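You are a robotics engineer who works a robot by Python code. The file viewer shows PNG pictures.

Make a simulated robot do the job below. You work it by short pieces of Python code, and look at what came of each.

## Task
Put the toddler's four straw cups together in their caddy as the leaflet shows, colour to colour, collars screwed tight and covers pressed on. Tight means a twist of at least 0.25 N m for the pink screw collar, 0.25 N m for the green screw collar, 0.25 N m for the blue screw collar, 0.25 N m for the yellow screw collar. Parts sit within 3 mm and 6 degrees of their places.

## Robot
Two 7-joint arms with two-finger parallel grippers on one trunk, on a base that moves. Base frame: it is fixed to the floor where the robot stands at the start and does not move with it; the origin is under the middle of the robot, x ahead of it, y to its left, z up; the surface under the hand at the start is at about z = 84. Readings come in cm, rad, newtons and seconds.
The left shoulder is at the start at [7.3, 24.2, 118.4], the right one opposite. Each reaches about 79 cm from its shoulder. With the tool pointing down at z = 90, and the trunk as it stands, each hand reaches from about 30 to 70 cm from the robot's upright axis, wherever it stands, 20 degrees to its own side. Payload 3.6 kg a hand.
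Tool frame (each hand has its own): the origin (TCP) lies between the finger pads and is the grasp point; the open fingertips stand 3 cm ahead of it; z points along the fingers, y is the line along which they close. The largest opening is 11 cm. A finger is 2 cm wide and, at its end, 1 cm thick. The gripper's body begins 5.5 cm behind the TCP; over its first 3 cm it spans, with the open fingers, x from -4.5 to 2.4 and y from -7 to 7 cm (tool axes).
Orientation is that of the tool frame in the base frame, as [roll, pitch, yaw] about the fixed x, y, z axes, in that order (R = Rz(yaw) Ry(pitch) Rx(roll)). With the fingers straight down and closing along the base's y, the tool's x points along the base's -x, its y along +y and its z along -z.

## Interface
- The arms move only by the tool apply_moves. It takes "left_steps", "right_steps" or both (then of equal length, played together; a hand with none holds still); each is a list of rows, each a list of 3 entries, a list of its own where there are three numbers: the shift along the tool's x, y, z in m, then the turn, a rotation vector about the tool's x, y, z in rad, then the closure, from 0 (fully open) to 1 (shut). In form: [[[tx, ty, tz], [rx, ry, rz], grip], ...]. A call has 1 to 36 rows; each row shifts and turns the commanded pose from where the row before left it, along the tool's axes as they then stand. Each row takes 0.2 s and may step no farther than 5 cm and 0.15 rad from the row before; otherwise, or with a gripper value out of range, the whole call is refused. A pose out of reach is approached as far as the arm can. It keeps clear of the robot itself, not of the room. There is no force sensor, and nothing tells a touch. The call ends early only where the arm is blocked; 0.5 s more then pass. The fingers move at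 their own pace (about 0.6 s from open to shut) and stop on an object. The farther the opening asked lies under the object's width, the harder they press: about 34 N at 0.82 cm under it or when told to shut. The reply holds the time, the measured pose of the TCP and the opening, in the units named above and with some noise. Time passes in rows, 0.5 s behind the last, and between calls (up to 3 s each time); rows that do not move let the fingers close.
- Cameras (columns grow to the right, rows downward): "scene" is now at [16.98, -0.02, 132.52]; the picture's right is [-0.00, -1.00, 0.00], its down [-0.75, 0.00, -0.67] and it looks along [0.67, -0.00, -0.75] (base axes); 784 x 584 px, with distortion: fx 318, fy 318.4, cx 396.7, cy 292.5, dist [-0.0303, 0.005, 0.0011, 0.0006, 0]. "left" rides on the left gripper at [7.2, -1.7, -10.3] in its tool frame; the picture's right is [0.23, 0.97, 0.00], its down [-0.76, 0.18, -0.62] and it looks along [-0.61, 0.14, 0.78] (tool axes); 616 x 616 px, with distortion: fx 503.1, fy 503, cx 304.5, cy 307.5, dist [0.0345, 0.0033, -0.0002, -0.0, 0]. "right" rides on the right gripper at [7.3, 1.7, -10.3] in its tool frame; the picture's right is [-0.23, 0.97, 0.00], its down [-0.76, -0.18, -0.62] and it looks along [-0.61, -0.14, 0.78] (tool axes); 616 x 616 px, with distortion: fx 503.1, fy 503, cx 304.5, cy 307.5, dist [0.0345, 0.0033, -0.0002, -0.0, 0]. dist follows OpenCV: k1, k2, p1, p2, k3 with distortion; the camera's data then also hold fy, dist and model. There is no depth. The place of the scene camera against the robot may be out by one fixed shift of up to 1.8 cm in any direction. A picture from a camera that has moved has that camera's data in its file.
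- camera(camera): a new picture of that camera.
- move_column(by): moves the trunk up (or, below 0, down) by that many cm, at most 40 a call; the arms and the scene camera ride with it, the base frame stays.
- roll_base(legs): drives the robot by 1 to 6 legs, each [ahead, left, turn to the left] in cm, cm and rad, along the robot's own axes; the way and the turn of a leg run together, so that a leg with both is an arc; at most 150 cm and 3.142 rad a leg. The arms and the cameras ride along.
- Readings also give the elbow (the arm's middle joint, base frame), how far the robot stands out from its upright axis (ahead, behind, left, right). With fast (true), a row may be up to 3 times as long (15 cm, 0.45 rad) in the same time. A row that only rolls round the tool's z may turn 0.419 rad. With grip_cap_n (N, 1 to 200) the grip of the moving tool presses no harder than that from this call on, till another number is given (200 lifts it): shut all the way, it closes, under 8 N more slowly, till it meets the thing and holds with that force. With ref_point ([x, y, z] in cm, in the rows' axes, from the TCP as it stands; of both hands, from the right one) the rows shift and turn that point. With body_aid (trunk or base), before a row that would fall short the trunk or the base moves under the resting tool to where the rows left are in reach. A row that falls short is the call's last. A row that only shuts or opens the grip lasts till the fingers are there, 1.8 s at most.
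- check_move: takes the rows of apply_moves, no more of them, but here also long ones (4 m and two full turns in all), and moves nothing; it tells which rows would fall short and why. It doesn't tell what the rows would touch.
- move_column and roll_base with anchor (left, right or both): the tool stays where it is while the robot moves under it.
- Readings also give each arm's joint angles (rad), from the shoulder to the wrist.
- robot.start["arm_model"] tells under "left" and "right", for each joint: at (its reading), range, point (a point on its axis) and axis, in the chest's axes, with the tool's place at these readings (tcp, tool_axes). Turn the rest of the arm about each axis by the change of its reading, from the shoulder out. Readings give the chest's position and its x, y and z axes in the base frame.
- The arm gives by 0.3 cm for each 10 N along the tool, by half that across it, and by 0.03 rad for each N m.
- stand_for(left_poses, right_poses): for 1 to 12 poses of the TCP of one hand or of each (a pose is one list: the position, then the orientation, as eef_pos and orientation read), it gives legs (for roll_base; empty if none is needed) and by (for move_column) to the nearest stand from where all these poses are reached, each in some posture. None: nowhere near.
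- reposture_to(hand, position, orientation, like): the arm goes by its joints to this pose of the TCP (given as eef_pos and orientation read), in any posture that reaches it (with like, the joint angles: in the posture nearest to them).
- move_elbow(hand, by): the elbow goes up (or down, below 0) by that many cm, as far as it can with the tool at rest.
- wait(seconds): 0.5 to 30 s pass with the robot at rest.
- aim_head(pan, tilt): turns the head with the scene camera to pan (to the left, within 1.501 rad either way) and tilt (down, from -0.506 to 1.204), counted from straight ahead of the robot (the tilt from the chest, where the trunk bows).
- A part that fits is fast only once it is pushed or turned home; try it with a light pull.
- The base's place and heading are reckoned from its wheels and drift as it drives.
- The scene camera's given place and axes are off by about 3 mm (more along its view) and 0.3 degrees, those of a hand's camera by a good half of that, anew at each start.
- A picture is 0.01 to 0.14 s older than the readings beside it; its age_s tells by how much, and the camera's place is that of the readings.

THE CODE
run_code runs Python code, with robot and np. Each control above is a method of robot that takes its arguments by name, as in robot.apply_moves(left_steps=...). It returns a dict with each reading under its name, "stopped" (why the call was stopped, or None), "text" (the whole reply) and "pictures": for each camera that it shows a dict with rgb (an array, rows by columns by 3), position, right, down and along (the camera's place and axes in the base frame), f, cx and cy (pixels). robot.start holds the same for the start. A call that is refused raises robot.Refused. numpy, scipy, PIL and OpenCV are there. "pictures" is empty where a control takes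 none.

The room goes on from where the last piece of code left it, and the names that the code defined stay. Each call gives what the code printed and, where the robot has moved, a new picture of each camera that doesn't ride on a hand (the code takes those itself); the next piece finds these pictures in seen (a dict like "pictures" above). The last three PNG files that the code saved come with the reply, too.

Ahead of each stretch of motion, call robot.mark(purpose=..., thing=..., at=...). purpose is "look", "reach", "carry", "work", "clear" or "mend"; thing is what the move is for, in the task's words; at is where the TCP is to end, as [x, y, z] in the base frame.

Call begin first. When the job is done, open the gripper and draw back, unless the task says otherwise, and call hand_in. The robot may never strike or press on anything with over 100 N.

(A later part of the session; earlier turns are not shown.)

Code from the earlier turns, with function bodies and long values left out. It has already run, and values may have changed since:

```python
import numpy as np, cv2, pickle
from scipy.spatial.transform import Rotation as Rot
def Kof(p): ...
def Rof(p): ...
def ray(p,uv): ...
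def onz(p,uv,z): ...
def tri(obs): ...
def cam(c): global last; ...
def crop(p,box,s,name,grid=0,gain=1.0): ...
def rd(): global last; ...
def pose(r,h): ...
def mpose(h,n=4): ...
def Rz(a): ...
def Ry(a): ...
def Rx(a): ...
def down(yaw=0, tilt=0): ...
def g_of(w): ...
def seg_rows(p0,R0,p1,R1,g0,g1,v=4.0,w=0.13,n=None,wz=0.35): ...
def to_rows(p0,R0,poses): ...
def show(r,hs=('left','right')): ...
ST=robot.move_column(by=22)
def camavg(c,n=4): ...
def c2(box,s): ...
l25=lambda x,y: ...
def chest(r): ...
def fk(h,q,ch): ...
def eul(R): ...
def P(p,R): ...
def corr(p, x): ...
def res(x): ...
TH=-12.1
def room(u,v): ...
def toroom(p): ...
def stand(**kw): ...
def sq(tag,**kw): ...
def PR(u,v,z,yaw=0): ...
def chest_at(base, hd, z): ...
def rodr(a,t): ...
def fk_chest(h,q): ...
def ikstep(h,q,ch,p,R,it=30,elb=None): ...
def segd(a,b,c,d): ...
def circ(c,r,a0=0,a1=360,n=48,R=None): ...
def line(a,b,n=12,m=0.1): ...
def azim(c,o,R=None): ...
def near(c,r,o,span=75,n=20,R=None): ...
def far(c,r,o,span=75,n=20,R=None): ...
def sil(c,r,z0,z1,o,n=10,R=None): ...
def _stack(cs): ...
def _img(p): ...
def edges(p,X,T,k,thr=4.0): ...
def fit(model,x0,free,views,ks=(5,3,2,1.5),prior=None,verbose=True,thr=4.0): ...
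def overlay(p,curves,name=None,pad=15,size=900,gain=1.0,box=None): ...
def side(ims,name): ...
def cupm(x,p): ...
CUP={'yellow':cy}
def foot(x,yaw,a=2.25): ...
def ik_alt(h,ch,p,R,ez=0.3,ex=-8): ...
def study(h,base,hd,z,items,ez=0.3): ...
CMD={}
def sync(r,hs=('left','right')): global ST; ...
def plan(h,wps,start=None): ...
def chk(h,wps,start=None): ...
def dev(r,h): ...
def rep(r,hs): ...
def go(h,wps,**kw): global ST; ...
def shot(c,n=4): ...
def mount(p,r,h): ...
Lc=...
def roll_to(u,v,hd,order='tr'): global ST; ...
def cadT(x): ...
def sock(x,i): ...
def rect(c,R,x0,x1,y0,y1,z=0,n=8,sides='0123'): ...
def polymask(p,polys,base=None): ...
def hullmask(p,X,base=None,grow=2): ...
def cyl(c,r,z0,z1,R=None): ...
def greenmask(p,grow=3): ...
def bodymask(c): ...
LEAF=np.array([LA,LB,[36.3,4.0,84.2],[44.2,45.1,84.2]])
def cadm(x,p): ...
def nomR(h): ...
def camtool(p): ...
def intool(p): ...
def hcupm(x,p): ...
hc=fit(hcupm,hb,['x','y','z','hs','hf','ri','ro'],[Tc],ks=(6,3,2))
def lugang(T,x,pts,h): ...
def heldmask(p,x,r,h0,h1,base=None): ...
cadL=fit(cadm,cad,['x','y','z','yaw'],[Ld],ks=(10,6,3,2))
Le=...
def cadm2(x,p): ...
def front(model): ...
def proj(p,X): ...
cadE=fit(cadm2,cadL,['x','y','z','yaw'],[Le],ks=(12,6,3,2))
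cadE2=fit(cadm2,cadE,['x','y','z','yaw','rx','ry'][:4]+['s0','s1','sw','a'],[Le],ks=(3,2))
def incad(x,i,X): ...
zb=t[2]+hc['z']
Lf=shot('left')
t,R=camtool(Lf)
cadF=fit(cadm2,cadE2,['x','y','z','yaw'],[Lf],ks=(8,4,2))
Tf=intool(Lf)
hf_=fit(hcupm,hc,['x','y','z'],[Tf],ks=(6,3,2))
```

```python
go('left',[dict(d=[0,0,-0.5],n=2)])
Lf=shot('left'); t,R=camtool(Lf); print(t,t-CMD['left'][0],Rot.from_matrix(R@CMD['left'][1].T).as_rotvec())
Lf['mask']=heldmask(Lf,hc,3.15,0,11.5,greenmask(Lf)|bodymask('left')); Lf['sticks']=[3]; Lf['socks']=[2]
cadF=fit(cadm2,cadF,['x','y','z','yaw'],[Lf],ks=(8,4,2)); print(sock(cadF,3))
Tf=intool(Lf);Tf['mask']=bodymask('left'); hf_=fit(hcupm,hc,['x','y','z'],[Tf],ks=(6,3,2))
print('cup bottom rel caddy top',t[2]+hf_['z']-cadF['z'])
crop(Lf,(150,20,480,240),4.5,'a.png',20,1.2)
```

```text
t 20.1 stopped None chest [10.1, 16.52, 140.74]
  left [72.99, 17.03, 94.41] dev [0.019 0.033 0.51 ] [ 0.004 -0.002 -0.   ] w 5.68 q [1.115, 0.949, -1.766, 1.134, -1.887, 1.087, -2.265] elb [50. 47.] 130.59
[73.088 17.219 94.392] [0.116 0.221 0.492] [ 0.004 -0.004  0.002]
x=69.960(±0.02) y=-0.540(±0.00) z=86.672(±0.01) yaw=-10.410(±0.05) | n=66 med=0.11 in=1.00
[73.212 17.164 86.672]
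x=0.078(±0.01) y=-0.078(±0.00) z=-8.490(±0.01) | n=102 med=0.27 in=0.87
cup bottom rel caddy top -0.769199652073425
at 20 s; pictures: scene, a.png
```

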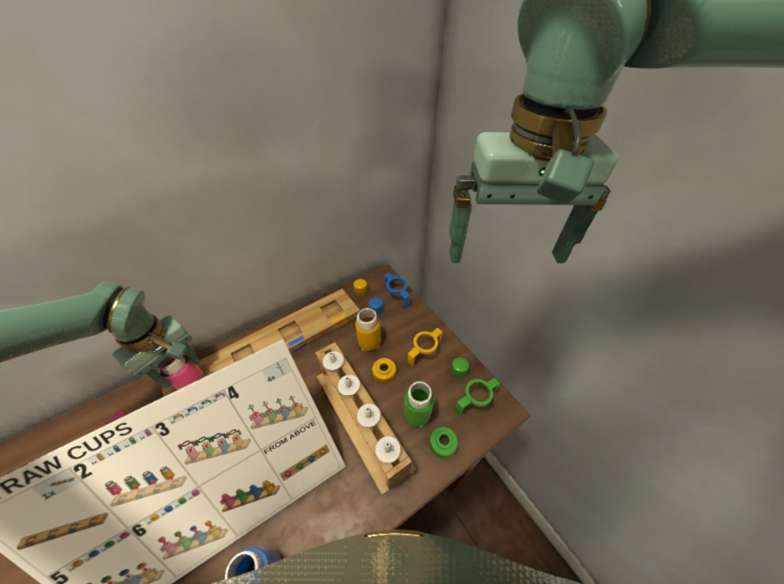

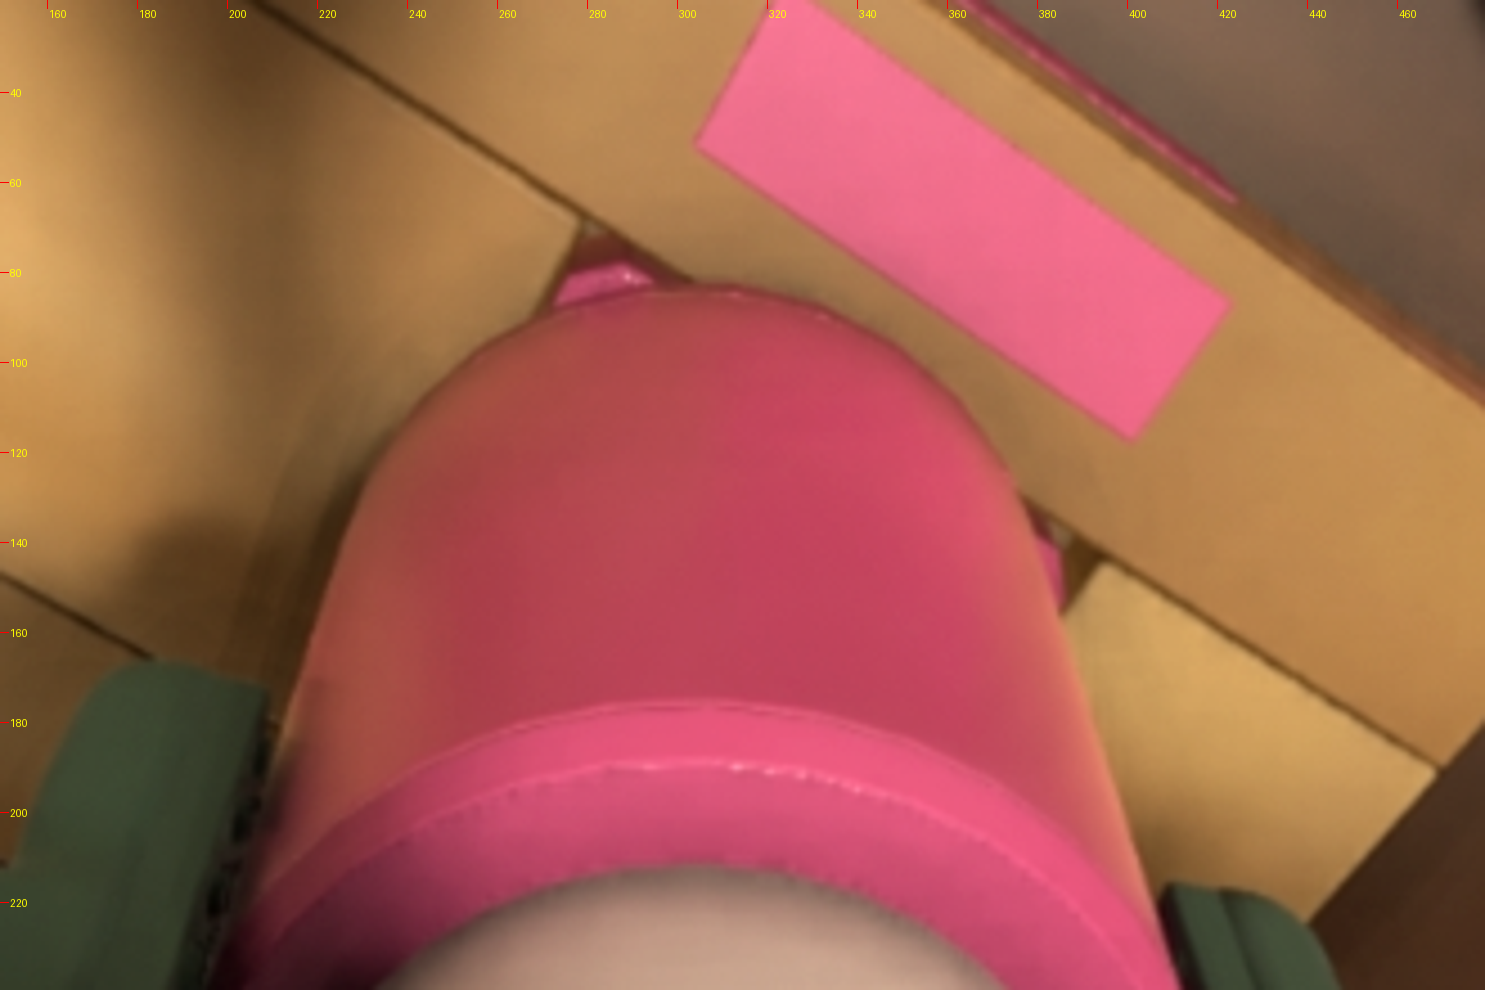

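```python
robot.mark(purpose='clear',thing='pink cup',at=[61,19,120])
go('left',[dict(d=[0,0,0.45],g=g_of(8.0),g0=g_of(8.0),n=2),dict(d=[0,0,9]),dict(p=[61,19,120],g=g_of(8.6))])
Lg=shot('left'); S4=shot('scene'); crop(Lg,(0,0,616,420),2.5,'a.png',50,1.2)
```

```text
t 23.1 stopped None chest [10.33, 16.48, 140.73]
  left [60.94, 19.06, 120.05] dev [-0.06  0.06  0.05] [ 0.006 -0.002 -0.   ] w 8.53 q [1.703, 1.428, -1.745, 2.128, -2.169, 1.831, -2.07] elb [45. 58.] 140.8
at 23 s; pictures: scene, a.png
```

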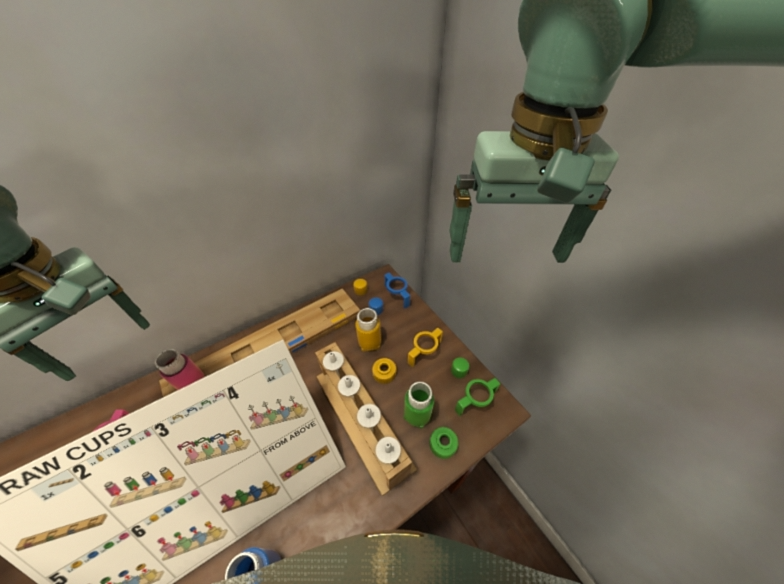

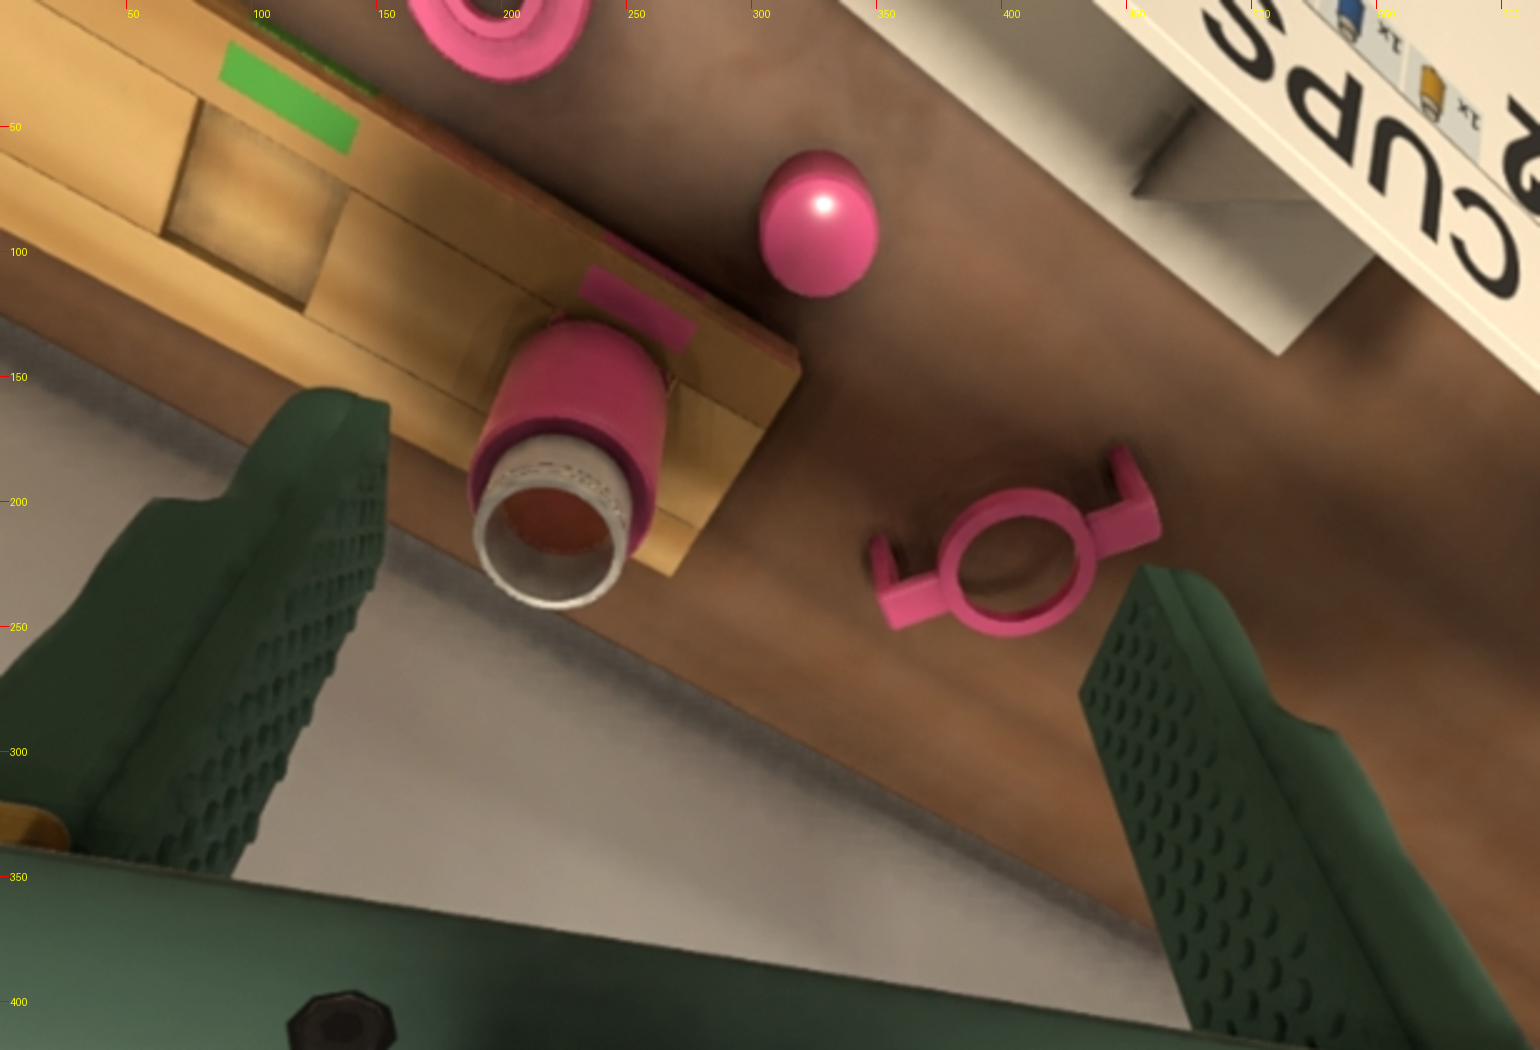

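```python
g=fit(cupm,dict(CUP['green'],y=CUP['green']['y']-.4,ri=1.85),['x','y','z'],[S4],ks=(5,3,2),prior={'z':0.1}); yv=fit(cupm,dict(CUP['yellow'],y=CUP['yellow']['y']-.4),['x','y','z'],[S4],ks=(5,3,2),prior={'z':0.1})
ch=chest(ST)
tg=np.array([g['x'],g['y'],104.]); Rg=down(14.5)
q0=np.array(ST['right_joint angles']); q1=ik_alt('right',ch,tg,Rg,ez=0.3)[0]; print(q0,q1)
for s_ in np.linspace(0,1,11):
    p,R,pts,_=fk('right',q0+(q1-q0)*s_,ch); print(round(s_,1),p,R[:,2],'elb',toroom(pts[3]),pts[3][2].round(),'cam',p+R@[7.2,1.7,-10.3])
```

```text
x=31.977(±0.06) y=-13.472(±0.08) z=84.200(±0.24) | n=157 med=0.19 in=0.89
x=52.815(±0.07) y=-19.032(±0.06) z=84.230(±0.12) | n=157 med=0.21 in=0.80
[ 2.046  0.607 -1.787  1.92  -1.772  1.806 -2.452] [ 1.262  0.355 -1.745  1.731  1.689 -1.607  0.861]
0.0 [ 27.263 -20.128 131.968] [ 0.001 -0.001 -1.   ] elb [  6.461 -29.506] 152.0 cam [ 23.483 -13.756 142.261]
0.1 [ 30.311 -13.889 130.468] [ 0.1    0.333 -0.937] elb [  7.815 -29.588] 150.0 cam [ 26.985 -10.621 142.261]
0.2 [ 33.793  -8.45  131.207] [ 0.23   0.616 -0.753] elb [  9.049 -29.577] 148.0 cam [ 31.225  -9.048 143.611]
0.3 [ 37.976  -5.388 133.189] [ 0.405  0.766 -0.5  ] elb [ 10.151 -29.466] 146.0 cam [ 35.946 -10.23  144.733]
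0.4 [ 42.608  -5.437 134.587] [ 0.611  0.742 -0.276] elb [ 11.114 -29.25 ] 144.0 cam [ 40.226 -13.997 143.636]
0.5 [ 46.799  -8.126 133.611] [ 0.803  0.57  -0.176] elb [ 11.928 -28.923] 142.0 cam [ 42.732 -18.739 139.235]
0.6 [ 49.285 -11.99  129.413] [ 0.913  0.327 -0.245] elb [ 12.588 -28.482] 140.0 cam [ 42.431 -22.297 132.169]
0.7 [ 48.97  -15.251 122.552] [ 0.884  0.106 -0.456] elb [ 13.089 -27.925] 137.0 cam [ 39.262 -23.179 124.48 ]
0.8 [ 45.47  -16.62  114.754] [ 0.695 -0.024 -0.719] elb [ 13.428 -27.249] 135.0 cam [ 34.245 -21.271 118.384]
0.9 [ 39.358 -15.8   108.087] [ 0.377 -0.047 -0.925] elb [ 13.602 -26.454] 133.0 cam [ 28.926 -17.622 115.064]
1.0 [ 31.977 -13.472 104.   ] [-0. -0. -1.] elb [ 13.61 -25.54] 130.0 cam [ 24.58  -13.629 114.3  ]
at 23 s; pictures: none, as the robot has not moved
```

```python
robot.mark(purpose='reach',thing='green cup',at=[g['x'],g['y'],92.6])
r=robot.reposture_to(hand='right',position=tg.tolist(),orientation=eul(Rg),like=q1.tolist())
print(r['text']); ST=r; CMD['right']=(tg.copy(),Rg); rep(r,('right',))
Re=shot('right'); crop(Re,(0,0,616,440),2.5,'a.png',50,1.0)
Re['mask']=greenmask(Re)&False|bodymask('right')
g2=fit(cupm,dict(g,ri=1.9,ro=2.2,rb=2.9),['x','y','z'],[Re],ks=(10,6,3,2)); overlay(Re,cupm(g2,Re),'b.png')
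```

```text
time_s: 27.4
left_eef_pos: [60.96, 19.05, 120.02]
left_orientation: [3.136, 0.001, -3.002]
left_gripper_width: 8.53
left_joint angles: [1.689, 1.426, -1.735, 2.126, -2.171, 1.827, -2.068]
left_elbow: [55.91, 47.42, 140.94]
right_eef_pos: [32.13, -13.51, 103.96]
right_orientation: [3.141, -0.002, -2.885]
right_gripper_width: 11.0
right_joint angles: [1.265, 0.351, -1.751, 1.728, 1.689, -1.602, 0.857]
right_elbow: [8.15, -27.74, 130.45]
trunk travel left (down, up): [-52.1, 24.2]
robot x, y, heading: [9.86, 17.18, -0.807]
stands out: [44.1, 31.0, 61.3, 38.3]
chest position: [10.26, 16.45, 140.82]
chest axes: [[0.6908, -0.7227, -0.0219], [0.7229, 0.691, -0.0001], [0.0152, -0.0158, 0.9998]]
head pan, tilt: [-0.002, 0.841]
t 27.4 stopped None chest [10.26, 16.45, 140.82]
  right [32.13, -13.51, 103.96] dev [ 0.153 -0.038 -0.04 ] [0.    0.002 0.004] w 11.0 q [1.265, 0.351, -1.751, 1.728, 1.689, -1.602, 0.857] elb [ 14. -25.] 130.45
x=31.996(±0.01) y=-13.508(±0.00) z=84.247(±0.02) | n=151 med=0.30 in=0.82
at 27 s; pictures: scene, a.png, b.png
```

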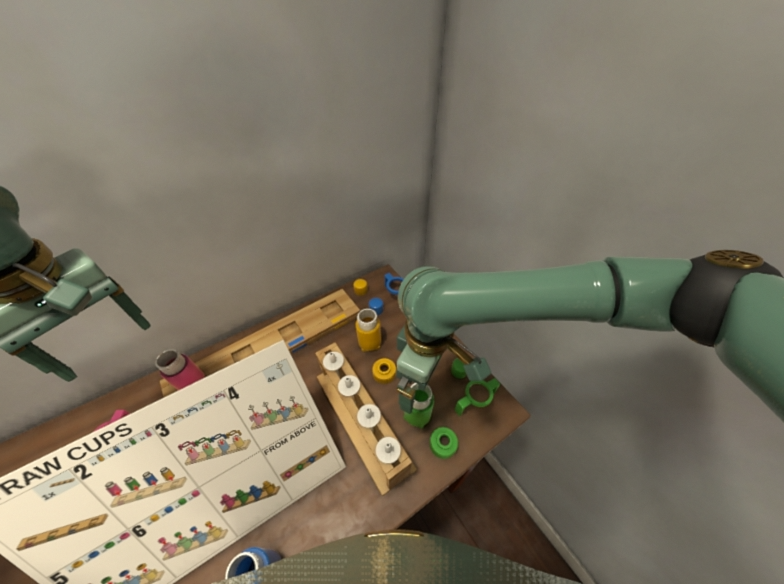

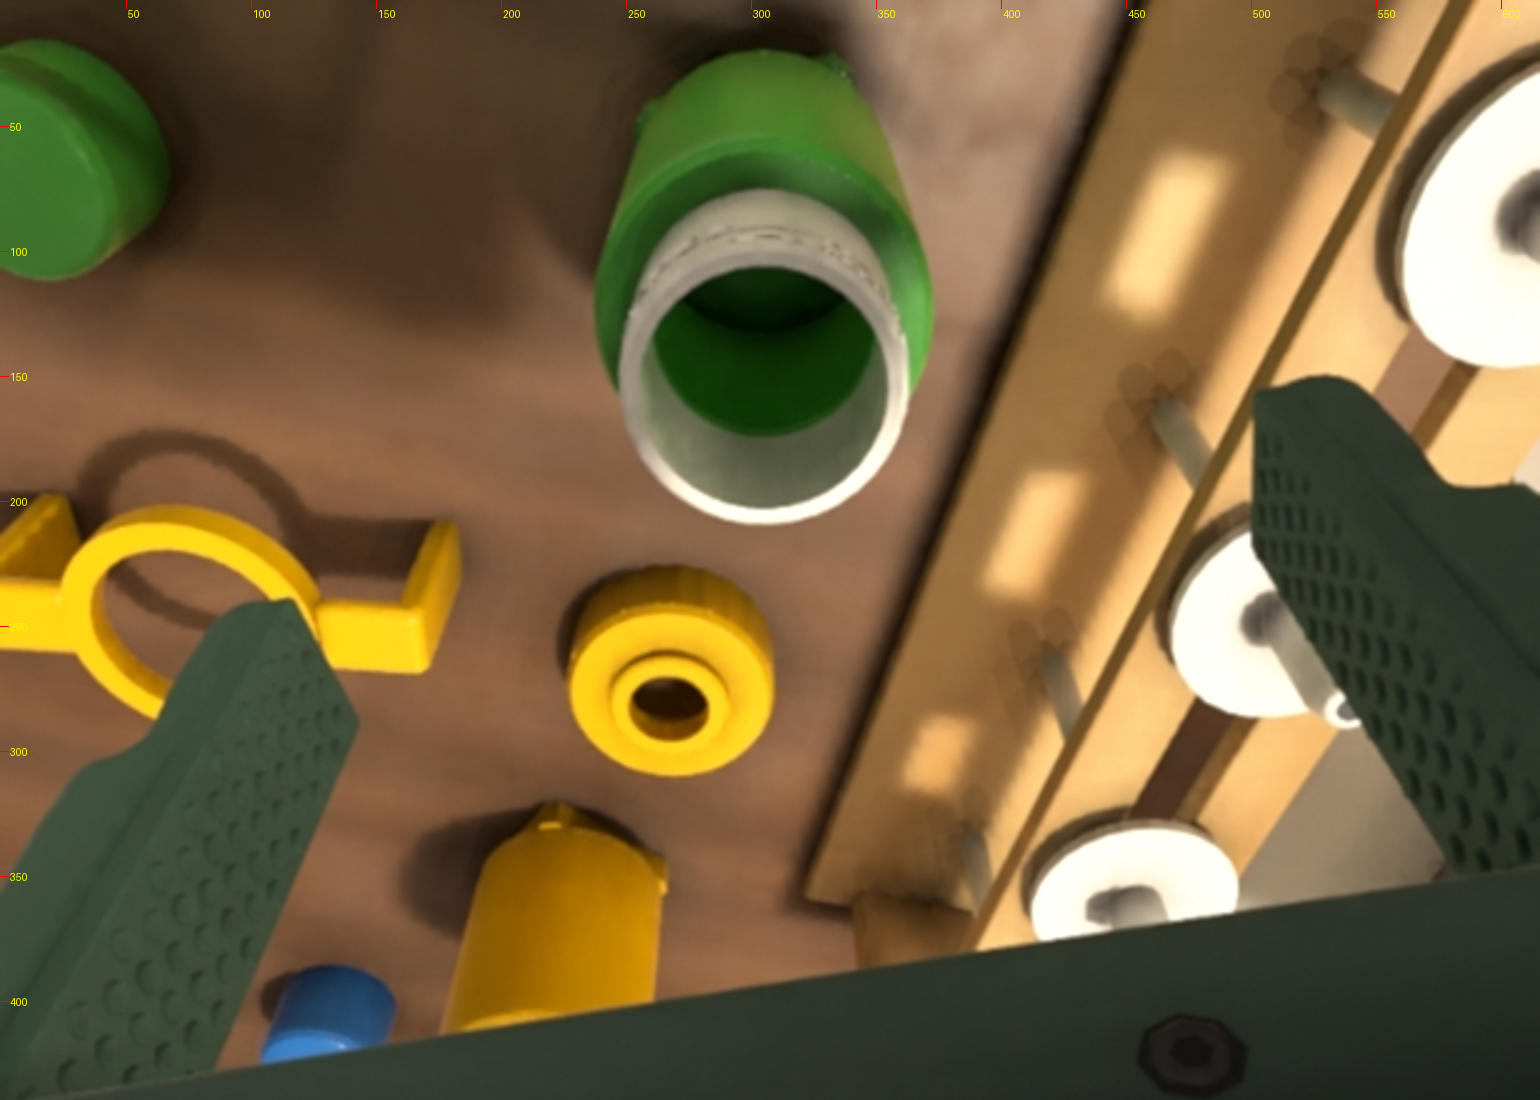

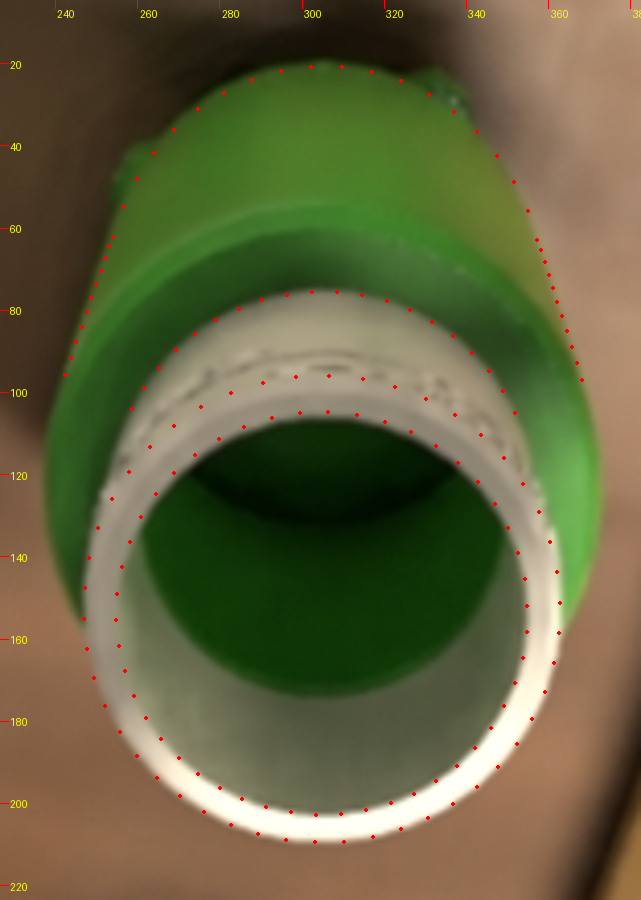

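```python
t,R=camtool(Re); d=np.array([g2['x']-t[0],g2['y']-t[1],92.6-104]); print(d)
go('right',[dict(d=[d[0],d[1],-5],g=g_of(8.2),n=2),dict(d=[0,0,d[2]+5],v=3.0),dict(g=g_of(5.1),g0=g_of(5.1),n=1)])
Rf=shot('right')
robot.mark(purpose='carry',thing='green cup',at=[70.8,5.8,94.4])
wps=[dict(d=[0,0,8],v=3.5),dict(p=[26.5,-22,124],R=down(-35))]
r=chk('right',wps)
if 'short' not in r['text'] and 5.4<ST['right_gripper_width']<5.9:
    go('right',wps); Rg_=shot('right')
    side([crop(Rf,(0,0,616,616),1.3,None,50,1.0),crop(Rg_,(0,0,616,616),1.3,None,50,1.0)],'a.png')
```

```text
[ -0.072  -0.008 -11.4  ]
t 29.4 stopped None chest [10.26, 16.46, 140.82]
  right [32.0, -13.46, 92.59] dev [ 0.095  0.02  -0.01 ] [0.002 0.003 0.007] w 5.74 q [1.035, 0.265, -1.778, 1.424, 1.45, -1.398, 0.653] elb [ 13. -22.] 123.78
10 rows: every row is in reach
t 31.9 stopped None chest [10.22, 16.46, 140.82]
  right [26.42, -21.89, 124.09] dev [-0.08  0.11  0.09] [ 0.002 -0.001 -0.001] w 5.74 q [1.782, 0.675, -1.726, 1.967, 2.251, -1.785, 1.635] elb [  6. -32.] 145.12
at 32 s; pictures: scene, a.png
```

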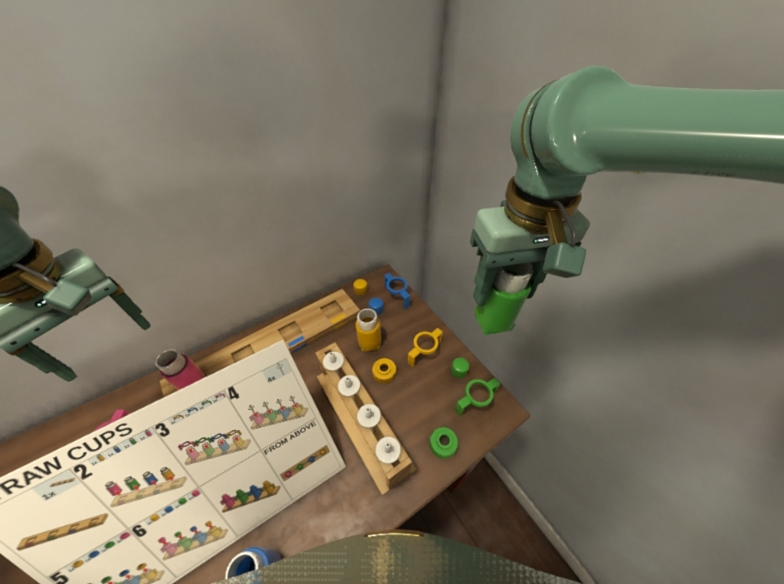

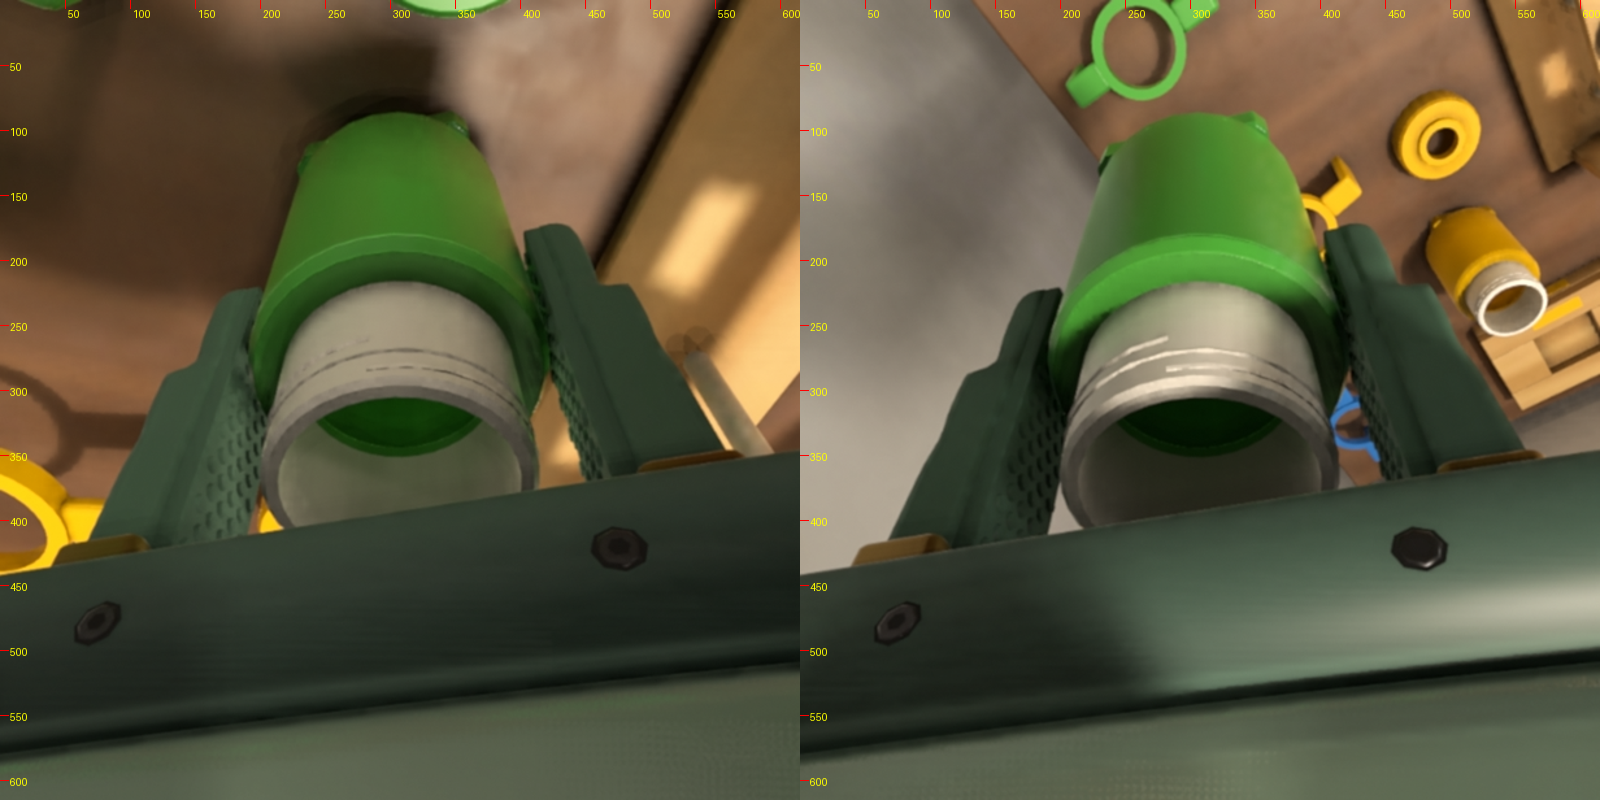

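```python
def arc_to(u,v,hd):
    global ST
    x,y,h=ST['robot x, y, heading']; t=room(u,v); H=np.radians(hd+TH); th=H-h
    d=Rz(-np.degrees(h))@np.array([t[0]-x,t[1]-y,0])
    vv=Rz(-np.degrees(th/2))@d/np.sinc(th/2/np.pi)
    legs=[[float(vv[0]),float(vv[1]),float(th)]]; print(legs)
    r=robot.roll_base(legs=legs); sync(r); b_=r['robot x, y, heading']; print(r['stopped'],b_,'room',toroom(b_[:2]),np.degrees(b_[2])-TH); rep(r,('left','right')); return r
r=arc_to(3,15.5,40); print(r['text'])
S5=shot('scene'); Rh=shot('right'); Lh=shot('left')
side([crop(Rh,(0,0,616,616),1.3,None,50,1.0),crop(Lh,(0,0,616,616),1.3,None,50,1.0)],'a.png')
```

```text
[[-3.443015415762904, -3.440348470197271, 1.293946861306418]]
None [6.04, 14.58, 0.49] room [ 2.85  15.522] 40.17493196141034
t 35.5 stopped None chest [6.65, 14.74, 140.85]
  left [17.89, 64.16, 120.11] dev [0. 0. 0.] [0. 0. 0.] w 8.53 q [1.689, 1.428, -1.735, 2.126, -2.171, 1.827, -2.068] elb [-25.  64.] 141.05
  right [47.99, 19.96, 124.13] dev [0. 0. 0.] [0. 0. 0.] w 5.72 q [1.784, 0.674, -1.726, 1.965, 2.251, -1.785, 1.634] elb [51.  2.] 145.36
time_s: 35.5
left_eef_pos: [17.89, 64.16, 120.11]
left_orientation: [3.136, 0.001, -1.704]
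left_gripper_width: 8.53
left_joint angles: [1.689, 1.428, -1.735, 2.126, -2.171, 1.827, -2.068]
left_elbow: [-10.65, 67.34, 141.05]
right_eef_pos: [47.99, 19.96, 124.13]
right_orientation: [3.14, 0.002, -2.455]
right_gripper_width: 5.72
right_joint angles: [1.784, 0.674, -1.726, 1.965, 2.251, -1.785, 1.634]
right_elbow: [50.68, -8.85, 145.36]
trunk travel left (down, up): [-52.1, 24.2]
robot x, y, heading: [6.04, 14.58, 0.49]
stands out: [45.2, 32.5, 61.3, 47.9]
chest position: [6.65, 14.74, 140.85]
chest axes: [[0.8825, 0.4699, -0.022], [-0.47, 0.8827, 0.0001], [0.0195, 0.0102, 0.9998]]
head pan, tilt: [-0.002, 0.841]
at 36 s; pictures: scene, a.png
```

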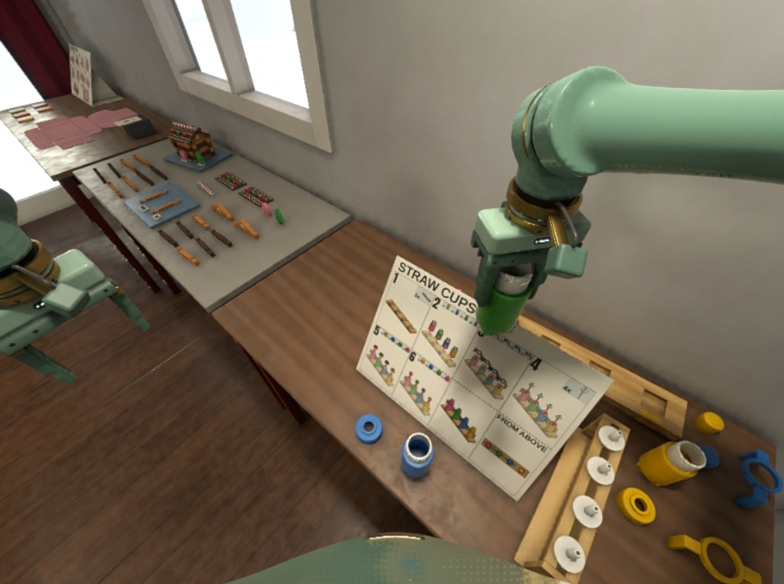

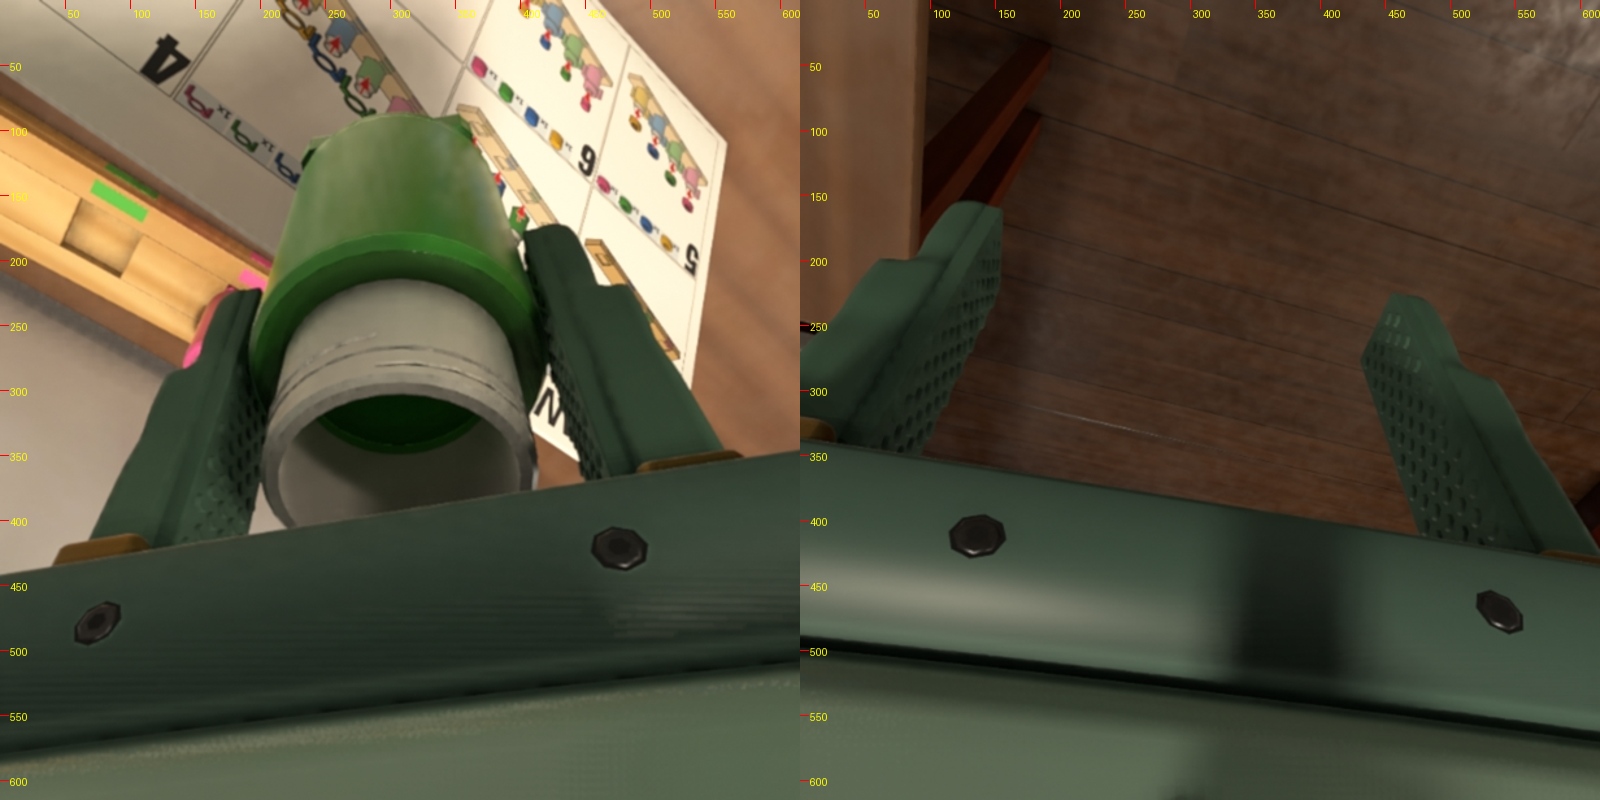

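```python
def vis_cyl(X,o,c,R,r,z0,z1):
    # True where the sight line from o to X does not pass through the cylinder
    Xl=(X-c)@R; ol=(np.array(o)-c)@R; s=np.linspace(0.002,0.6,150)[None,:,None]
    Q=Xl[:,None,:]+(ol-Xl)[:,None,:]*s
    return ~((np.hypot(Q[...,0],Q[...,1])<r)&(Q[...,2]>z0)&(Q[...,2]<z1)).any(1)
def footcurves(x):
    R=Rx(x.get('rx',0))@Ry(x.get('ry',0))@Rz(x['yaw']); c=np.array([x['x'],x['y'],x['z']]); a,b_=x['af'],x['ac']; out=[]
    for k in range(4):
        Q=R@Rz(90*k); f=lambda v:c+Q@np.array(v)
        out+=[line(f([a,b_,0]),f([b_,a,0]),5,.2),line(f([a,b_,0]),f([a,1.0,0]),8,.08),line(f([b_,a,0]),f([1.0,a,0]),8,.08),
              line(f([a,b_,x['hl']]),f([b_,a,x['hl']]),5,.2),line(f([a,b_,0]),f([a,b_,x['hl']]),4,.2),line(f([b_,a,0]),f([b_,a,x['hl']]),4,.2)]
    return _stack(out),c,R
def footvis(x,p):
    (X,T),c,R=footcurves(x); v=vis_cyl(X,p['position'],c,R,x['rb']+.05,x['hl']+.03,x['hs'])
    Xl=(X-c)@R; ol=(p['position']-c)@R; Q=Xl+(ol-Xl)*0.01
    ins=(np.abs(Q[:,0])<x['af']-.005)&(np.abs(Q[:,1])<x['af']-.005)&(np.abs(Q[:,0])+np.abs(Q[:,1])<x['af']+x['ac']-.005)&(Q[:,2]<x['hl'])
    return v&~ins
def hcupf(x,p):
    (X,T),c,R=footcurves(x); v=p['fv']
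    o=p['position']; Z=lambda h:c+R@[0,0,h]
    return [(X[v],T[v]),circ(Z(x['H']),x['ri'],R=R),near(Z(x['hs']),x['ro'],o,65,R=R),near(Z(x['hf']),x['rb'],o,62,24,R=R)]+sil(c,x['rb'],x['hf']+1.2,x['hs']-2.8,o,R=R)+sil(c,x['ro'],x['hs']+.6,x['H']-1.0,o,R=R)
def fitheld(ps,x0,free=('x','y','z','yaw')):
    Ts=[intool(p) for p in ps]
    for T,p in zip(Ts,ps): T['mask']=bodymask(p['cam']); T['fv']=footvis(x0,T)
    x=fit(hcupf,x0,['x','y','z'],Ts,ks=(8,5),verbose=False)
    best=None
    for dy in (-4,-2,0,2,4):
        y=dict(x,yaw=x0['yaw']+dy)
        for T in Ts: T['fv']=footvis(y,T)
        y=fit(hcupf,y,list(free),Ts,ks=(3,2),verbose=False)
        sc_=0
        for T in Ts:
            (X,Tn),_,_=footcurves(y); v=T['fv']; E,n,ok=edges(T,X[v],Tn[v],2); d=((proj(T,X[v])-E)*n).sum(1); sc_+=(ok*np.exp(-(d/.6)**2)).sum()
        if best is None or sc_>best[0]: best=(sc_,y)
    y=best[1]
    for T in Ts: T['fv']=footvis(y,T)
    y=fit(hcupf,y,list(free),Ts,ks=(2,1.5))
    return y,Ts
hc0=dict(hc,yaw=-17.5,af=2.31,ac=2.02,hl=1.0,H=11.43)
hp,Ts=fitheld([Lc,Le],hc0,('x','y','z','yaw','af','ac','hl','hf','hs','ri','ro'))
hg,Tg=fitheld([Rg_,Rh],dict(hp,x=0,y=0,z=-8.4,yaw=0))
side([overlay(Ts[0],hcupf(hp,Ts[0]),size=900,box=(200,50,420,200),gain=1.2),overlay(Tg[0],hcupf(hg,Tg[0]),size=900,box=(200,50,420,200),gain=1.2)],'a.png')
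def fingermask(p,w,grow=3):
    t,R=camtool(p); m=bodymask(p['cam'])
    for s in (-1,1):
        X=[[xx,s*(w/2+yy),zz] for xx in (-1.15,1.15) for yy,zz in ((-.1,3.1),(1.0,3.1),(-.1,-4),(2.2,-4),(1.8,.7))]
        m=hullmask(p,t+np.array(X)@R.T,m,grow)
    return m
Rh['mask']=hullmask(Rh,LEAF+[0,-.4,0],heldmask(Rh,hg,3.15,0,11.5,fingermask(Rh,5.7)),grow=6); Rh['socks']=[1,2];Rh['sticks']=[2]
cad=dict(cadE2,a=2.4)
cadR=fit(cadm2,dict(cad,x=69.9,y=-.3,yaw=-10),['x','y','z','yaw'],[Rh],ks=(10,6,3,2))
S5['mask']=hullmask(S5,LEAF+[0,-.4,0],grow=5)
cadS=fit(cadm2,cadR,['x','y','yaw'],[S5],ks=(4,3,2))
side([overlay(Rh,cadm2(cadR,Rh),size=900),overlay(S5,cadm2(cadS,S5),size=900)],'b.png'); print(sock(cadR,2),sock(cadS,2))
```

```text
x=-0.119(±0.01) y=-0.123(±0.00) z=-8.291(±0.01) yaw=-18.908(±0.20) af=2.231(±0.01) ac=2.026(±0.01) hl=1.105(±0.05) hf=1.289(±0.05) hs=8.677(±0.01) ri=1.862(±0.01) ro=2.166(±0.00) | n=224 med=0.23 in=0.93
x=-0.033(±0.00) y=0.072(±0.00) z=-8.127(±0.01) yaw=-0.948(±0.18) | n=276 med=0.52 in=0.72
x=70.112(±0.10) y=-0.118(±0.04) z=86.495(±0.14) yaw=-9.610(±0.17) | n=126 med=0.36 in=0.97
x=70.068(±0.02) y=-0.367(±0.01) yaw=-9.762(±0.09) | n=178 med=0.15 in=0.93
[71.114  5.798 86.495] [71.085  5.546 86.495]
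at 36 s; pictures: a.png, b.png
```

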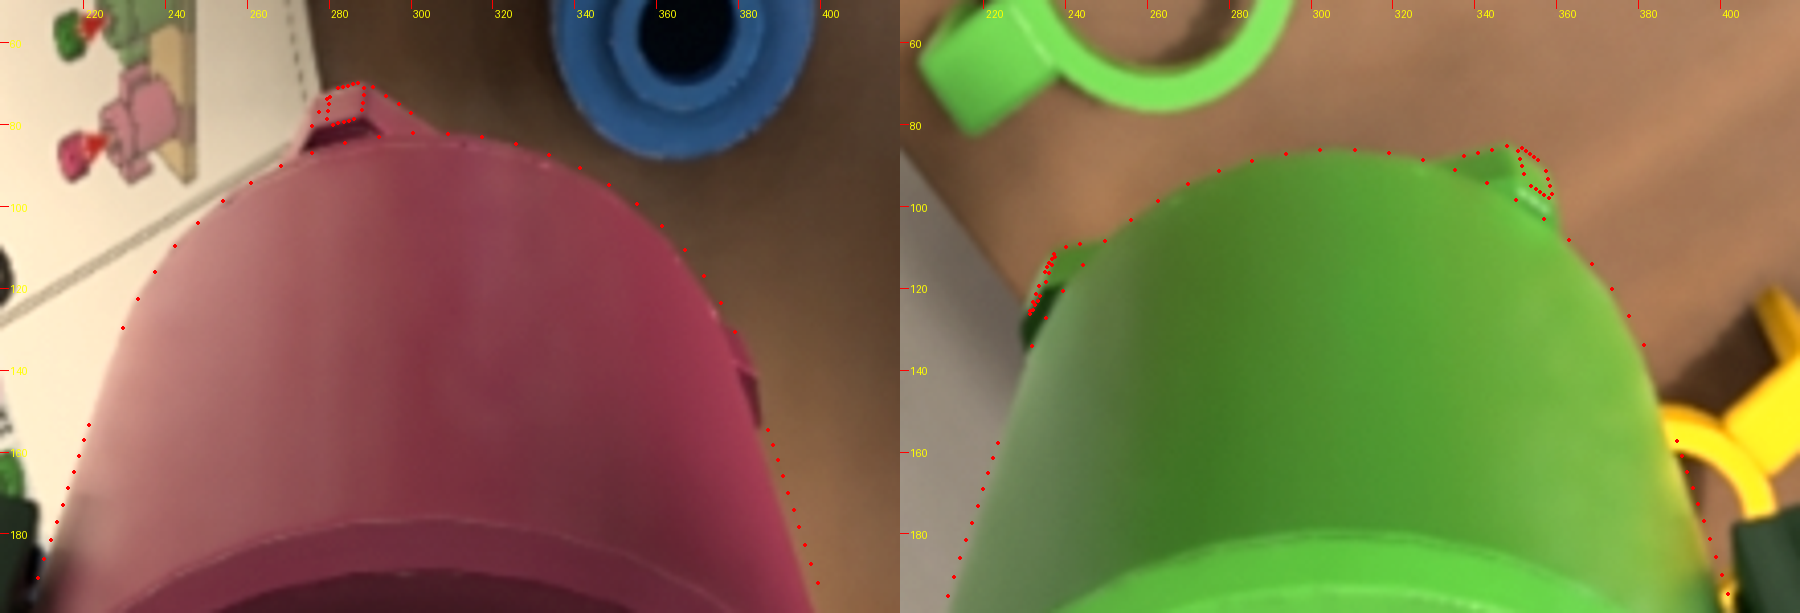

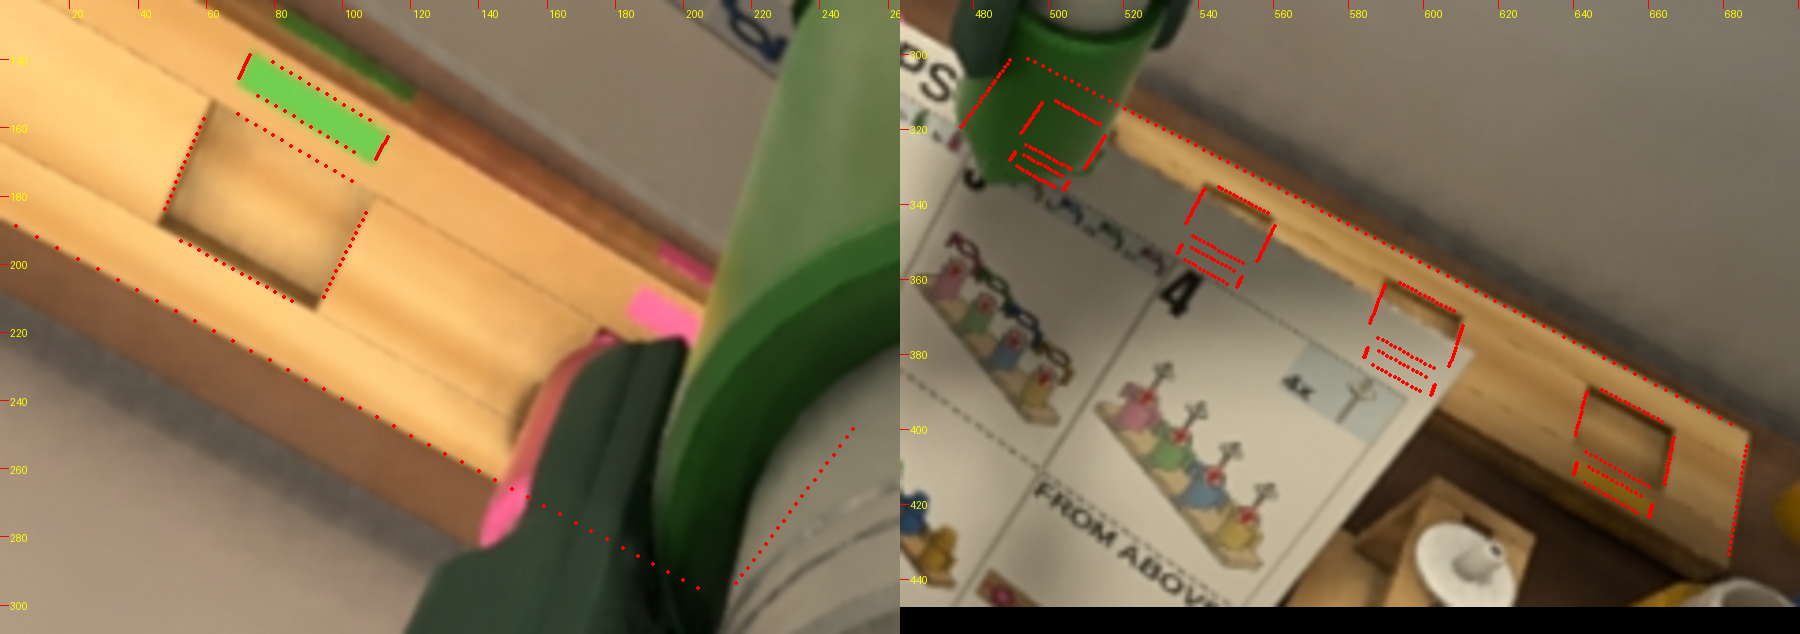

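```python
def column(by,**kw):
    r=robot.move_column(by=by,**kw); sync(r); print(r['stopped'],r['chest position']); rep(r,('left','right')); return r
print(camtool(Rf)[0])
s_=sock(cadR,2)+[-.1,-.1,0]; R_=down(-9.7+0.9)
wps=[dict(p=[60,12,123],R=down(14)),dict(p=[s_[0]-.5,s_[1],112],R=R_)]
r=chk('right',wps)
if 'short' not in r['text']:
    go('right',wps); column(-8.5)
    Ri=shot('right'); Ri['mask']=heldmask(Ri,hg,3.15,0,11.5,fingermask(Ri,5.7)); Ri['socks']=[1,2];Ri['sticks']=[1,2]
    cadR=fit(cadm2,cadR,['x','y','z','yaw'],[Ri],ks=(12,6,3,2)); print(sock(cadR,2),camtool(Ri)[0])
    overlay(Ri,cadm2(cadR,Ri),'a.png',size=1400,box=(0,0,616,330))
    crop(Rg_,(220,70,375,150),10,'b.png',10)
```

```text
[ 32.001 -13.549  92.429]
9 rows: every row is in reach
t 38.3 stopped None chest [6.64, 14.76, 140.85]
  right [70.61, 5.65, 112.04] dev [ 0.096 -0.048  0.04 ] [ 0.002  0.003 -0.001] w 5.72 q [1.508, 0.829, -1.763, 1.192, 2.077, -1.566, 1.468] elb [51. -3.] 138.37
None [7.65, 15.32, 132.47]
t 40.0 stopped None chest [7.65, 15.32, 132.47]
  left [17.96, 64.33, 111.61] dev [0. 0. 0.] [0. 0. 0.] w 8.53 q [1.133, 1.449, -1.11, 2.168, -2.262, 1.932, -2.115] elb [-25.  64.] 131.1
  right [70.46, 5.78, 103.62] dev [0. 0. 0.] [0. 0. 0.] w 5.72 q [1.311, 0.866, -1.375, 1.265, 1.943, -1.768, 1.58] elb [52. -4.] 126.21
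x=69.901(±0.01) y=0.330(±0.01) z=86.873(±0.02) yaw=-9.920(±0.03) | n=178 med=0.28 in=0.83
[70.935  6.24  86.873] [ 70.46    5.839 103.493]
at 40 s; pictures: scene, a.png, b.png
```

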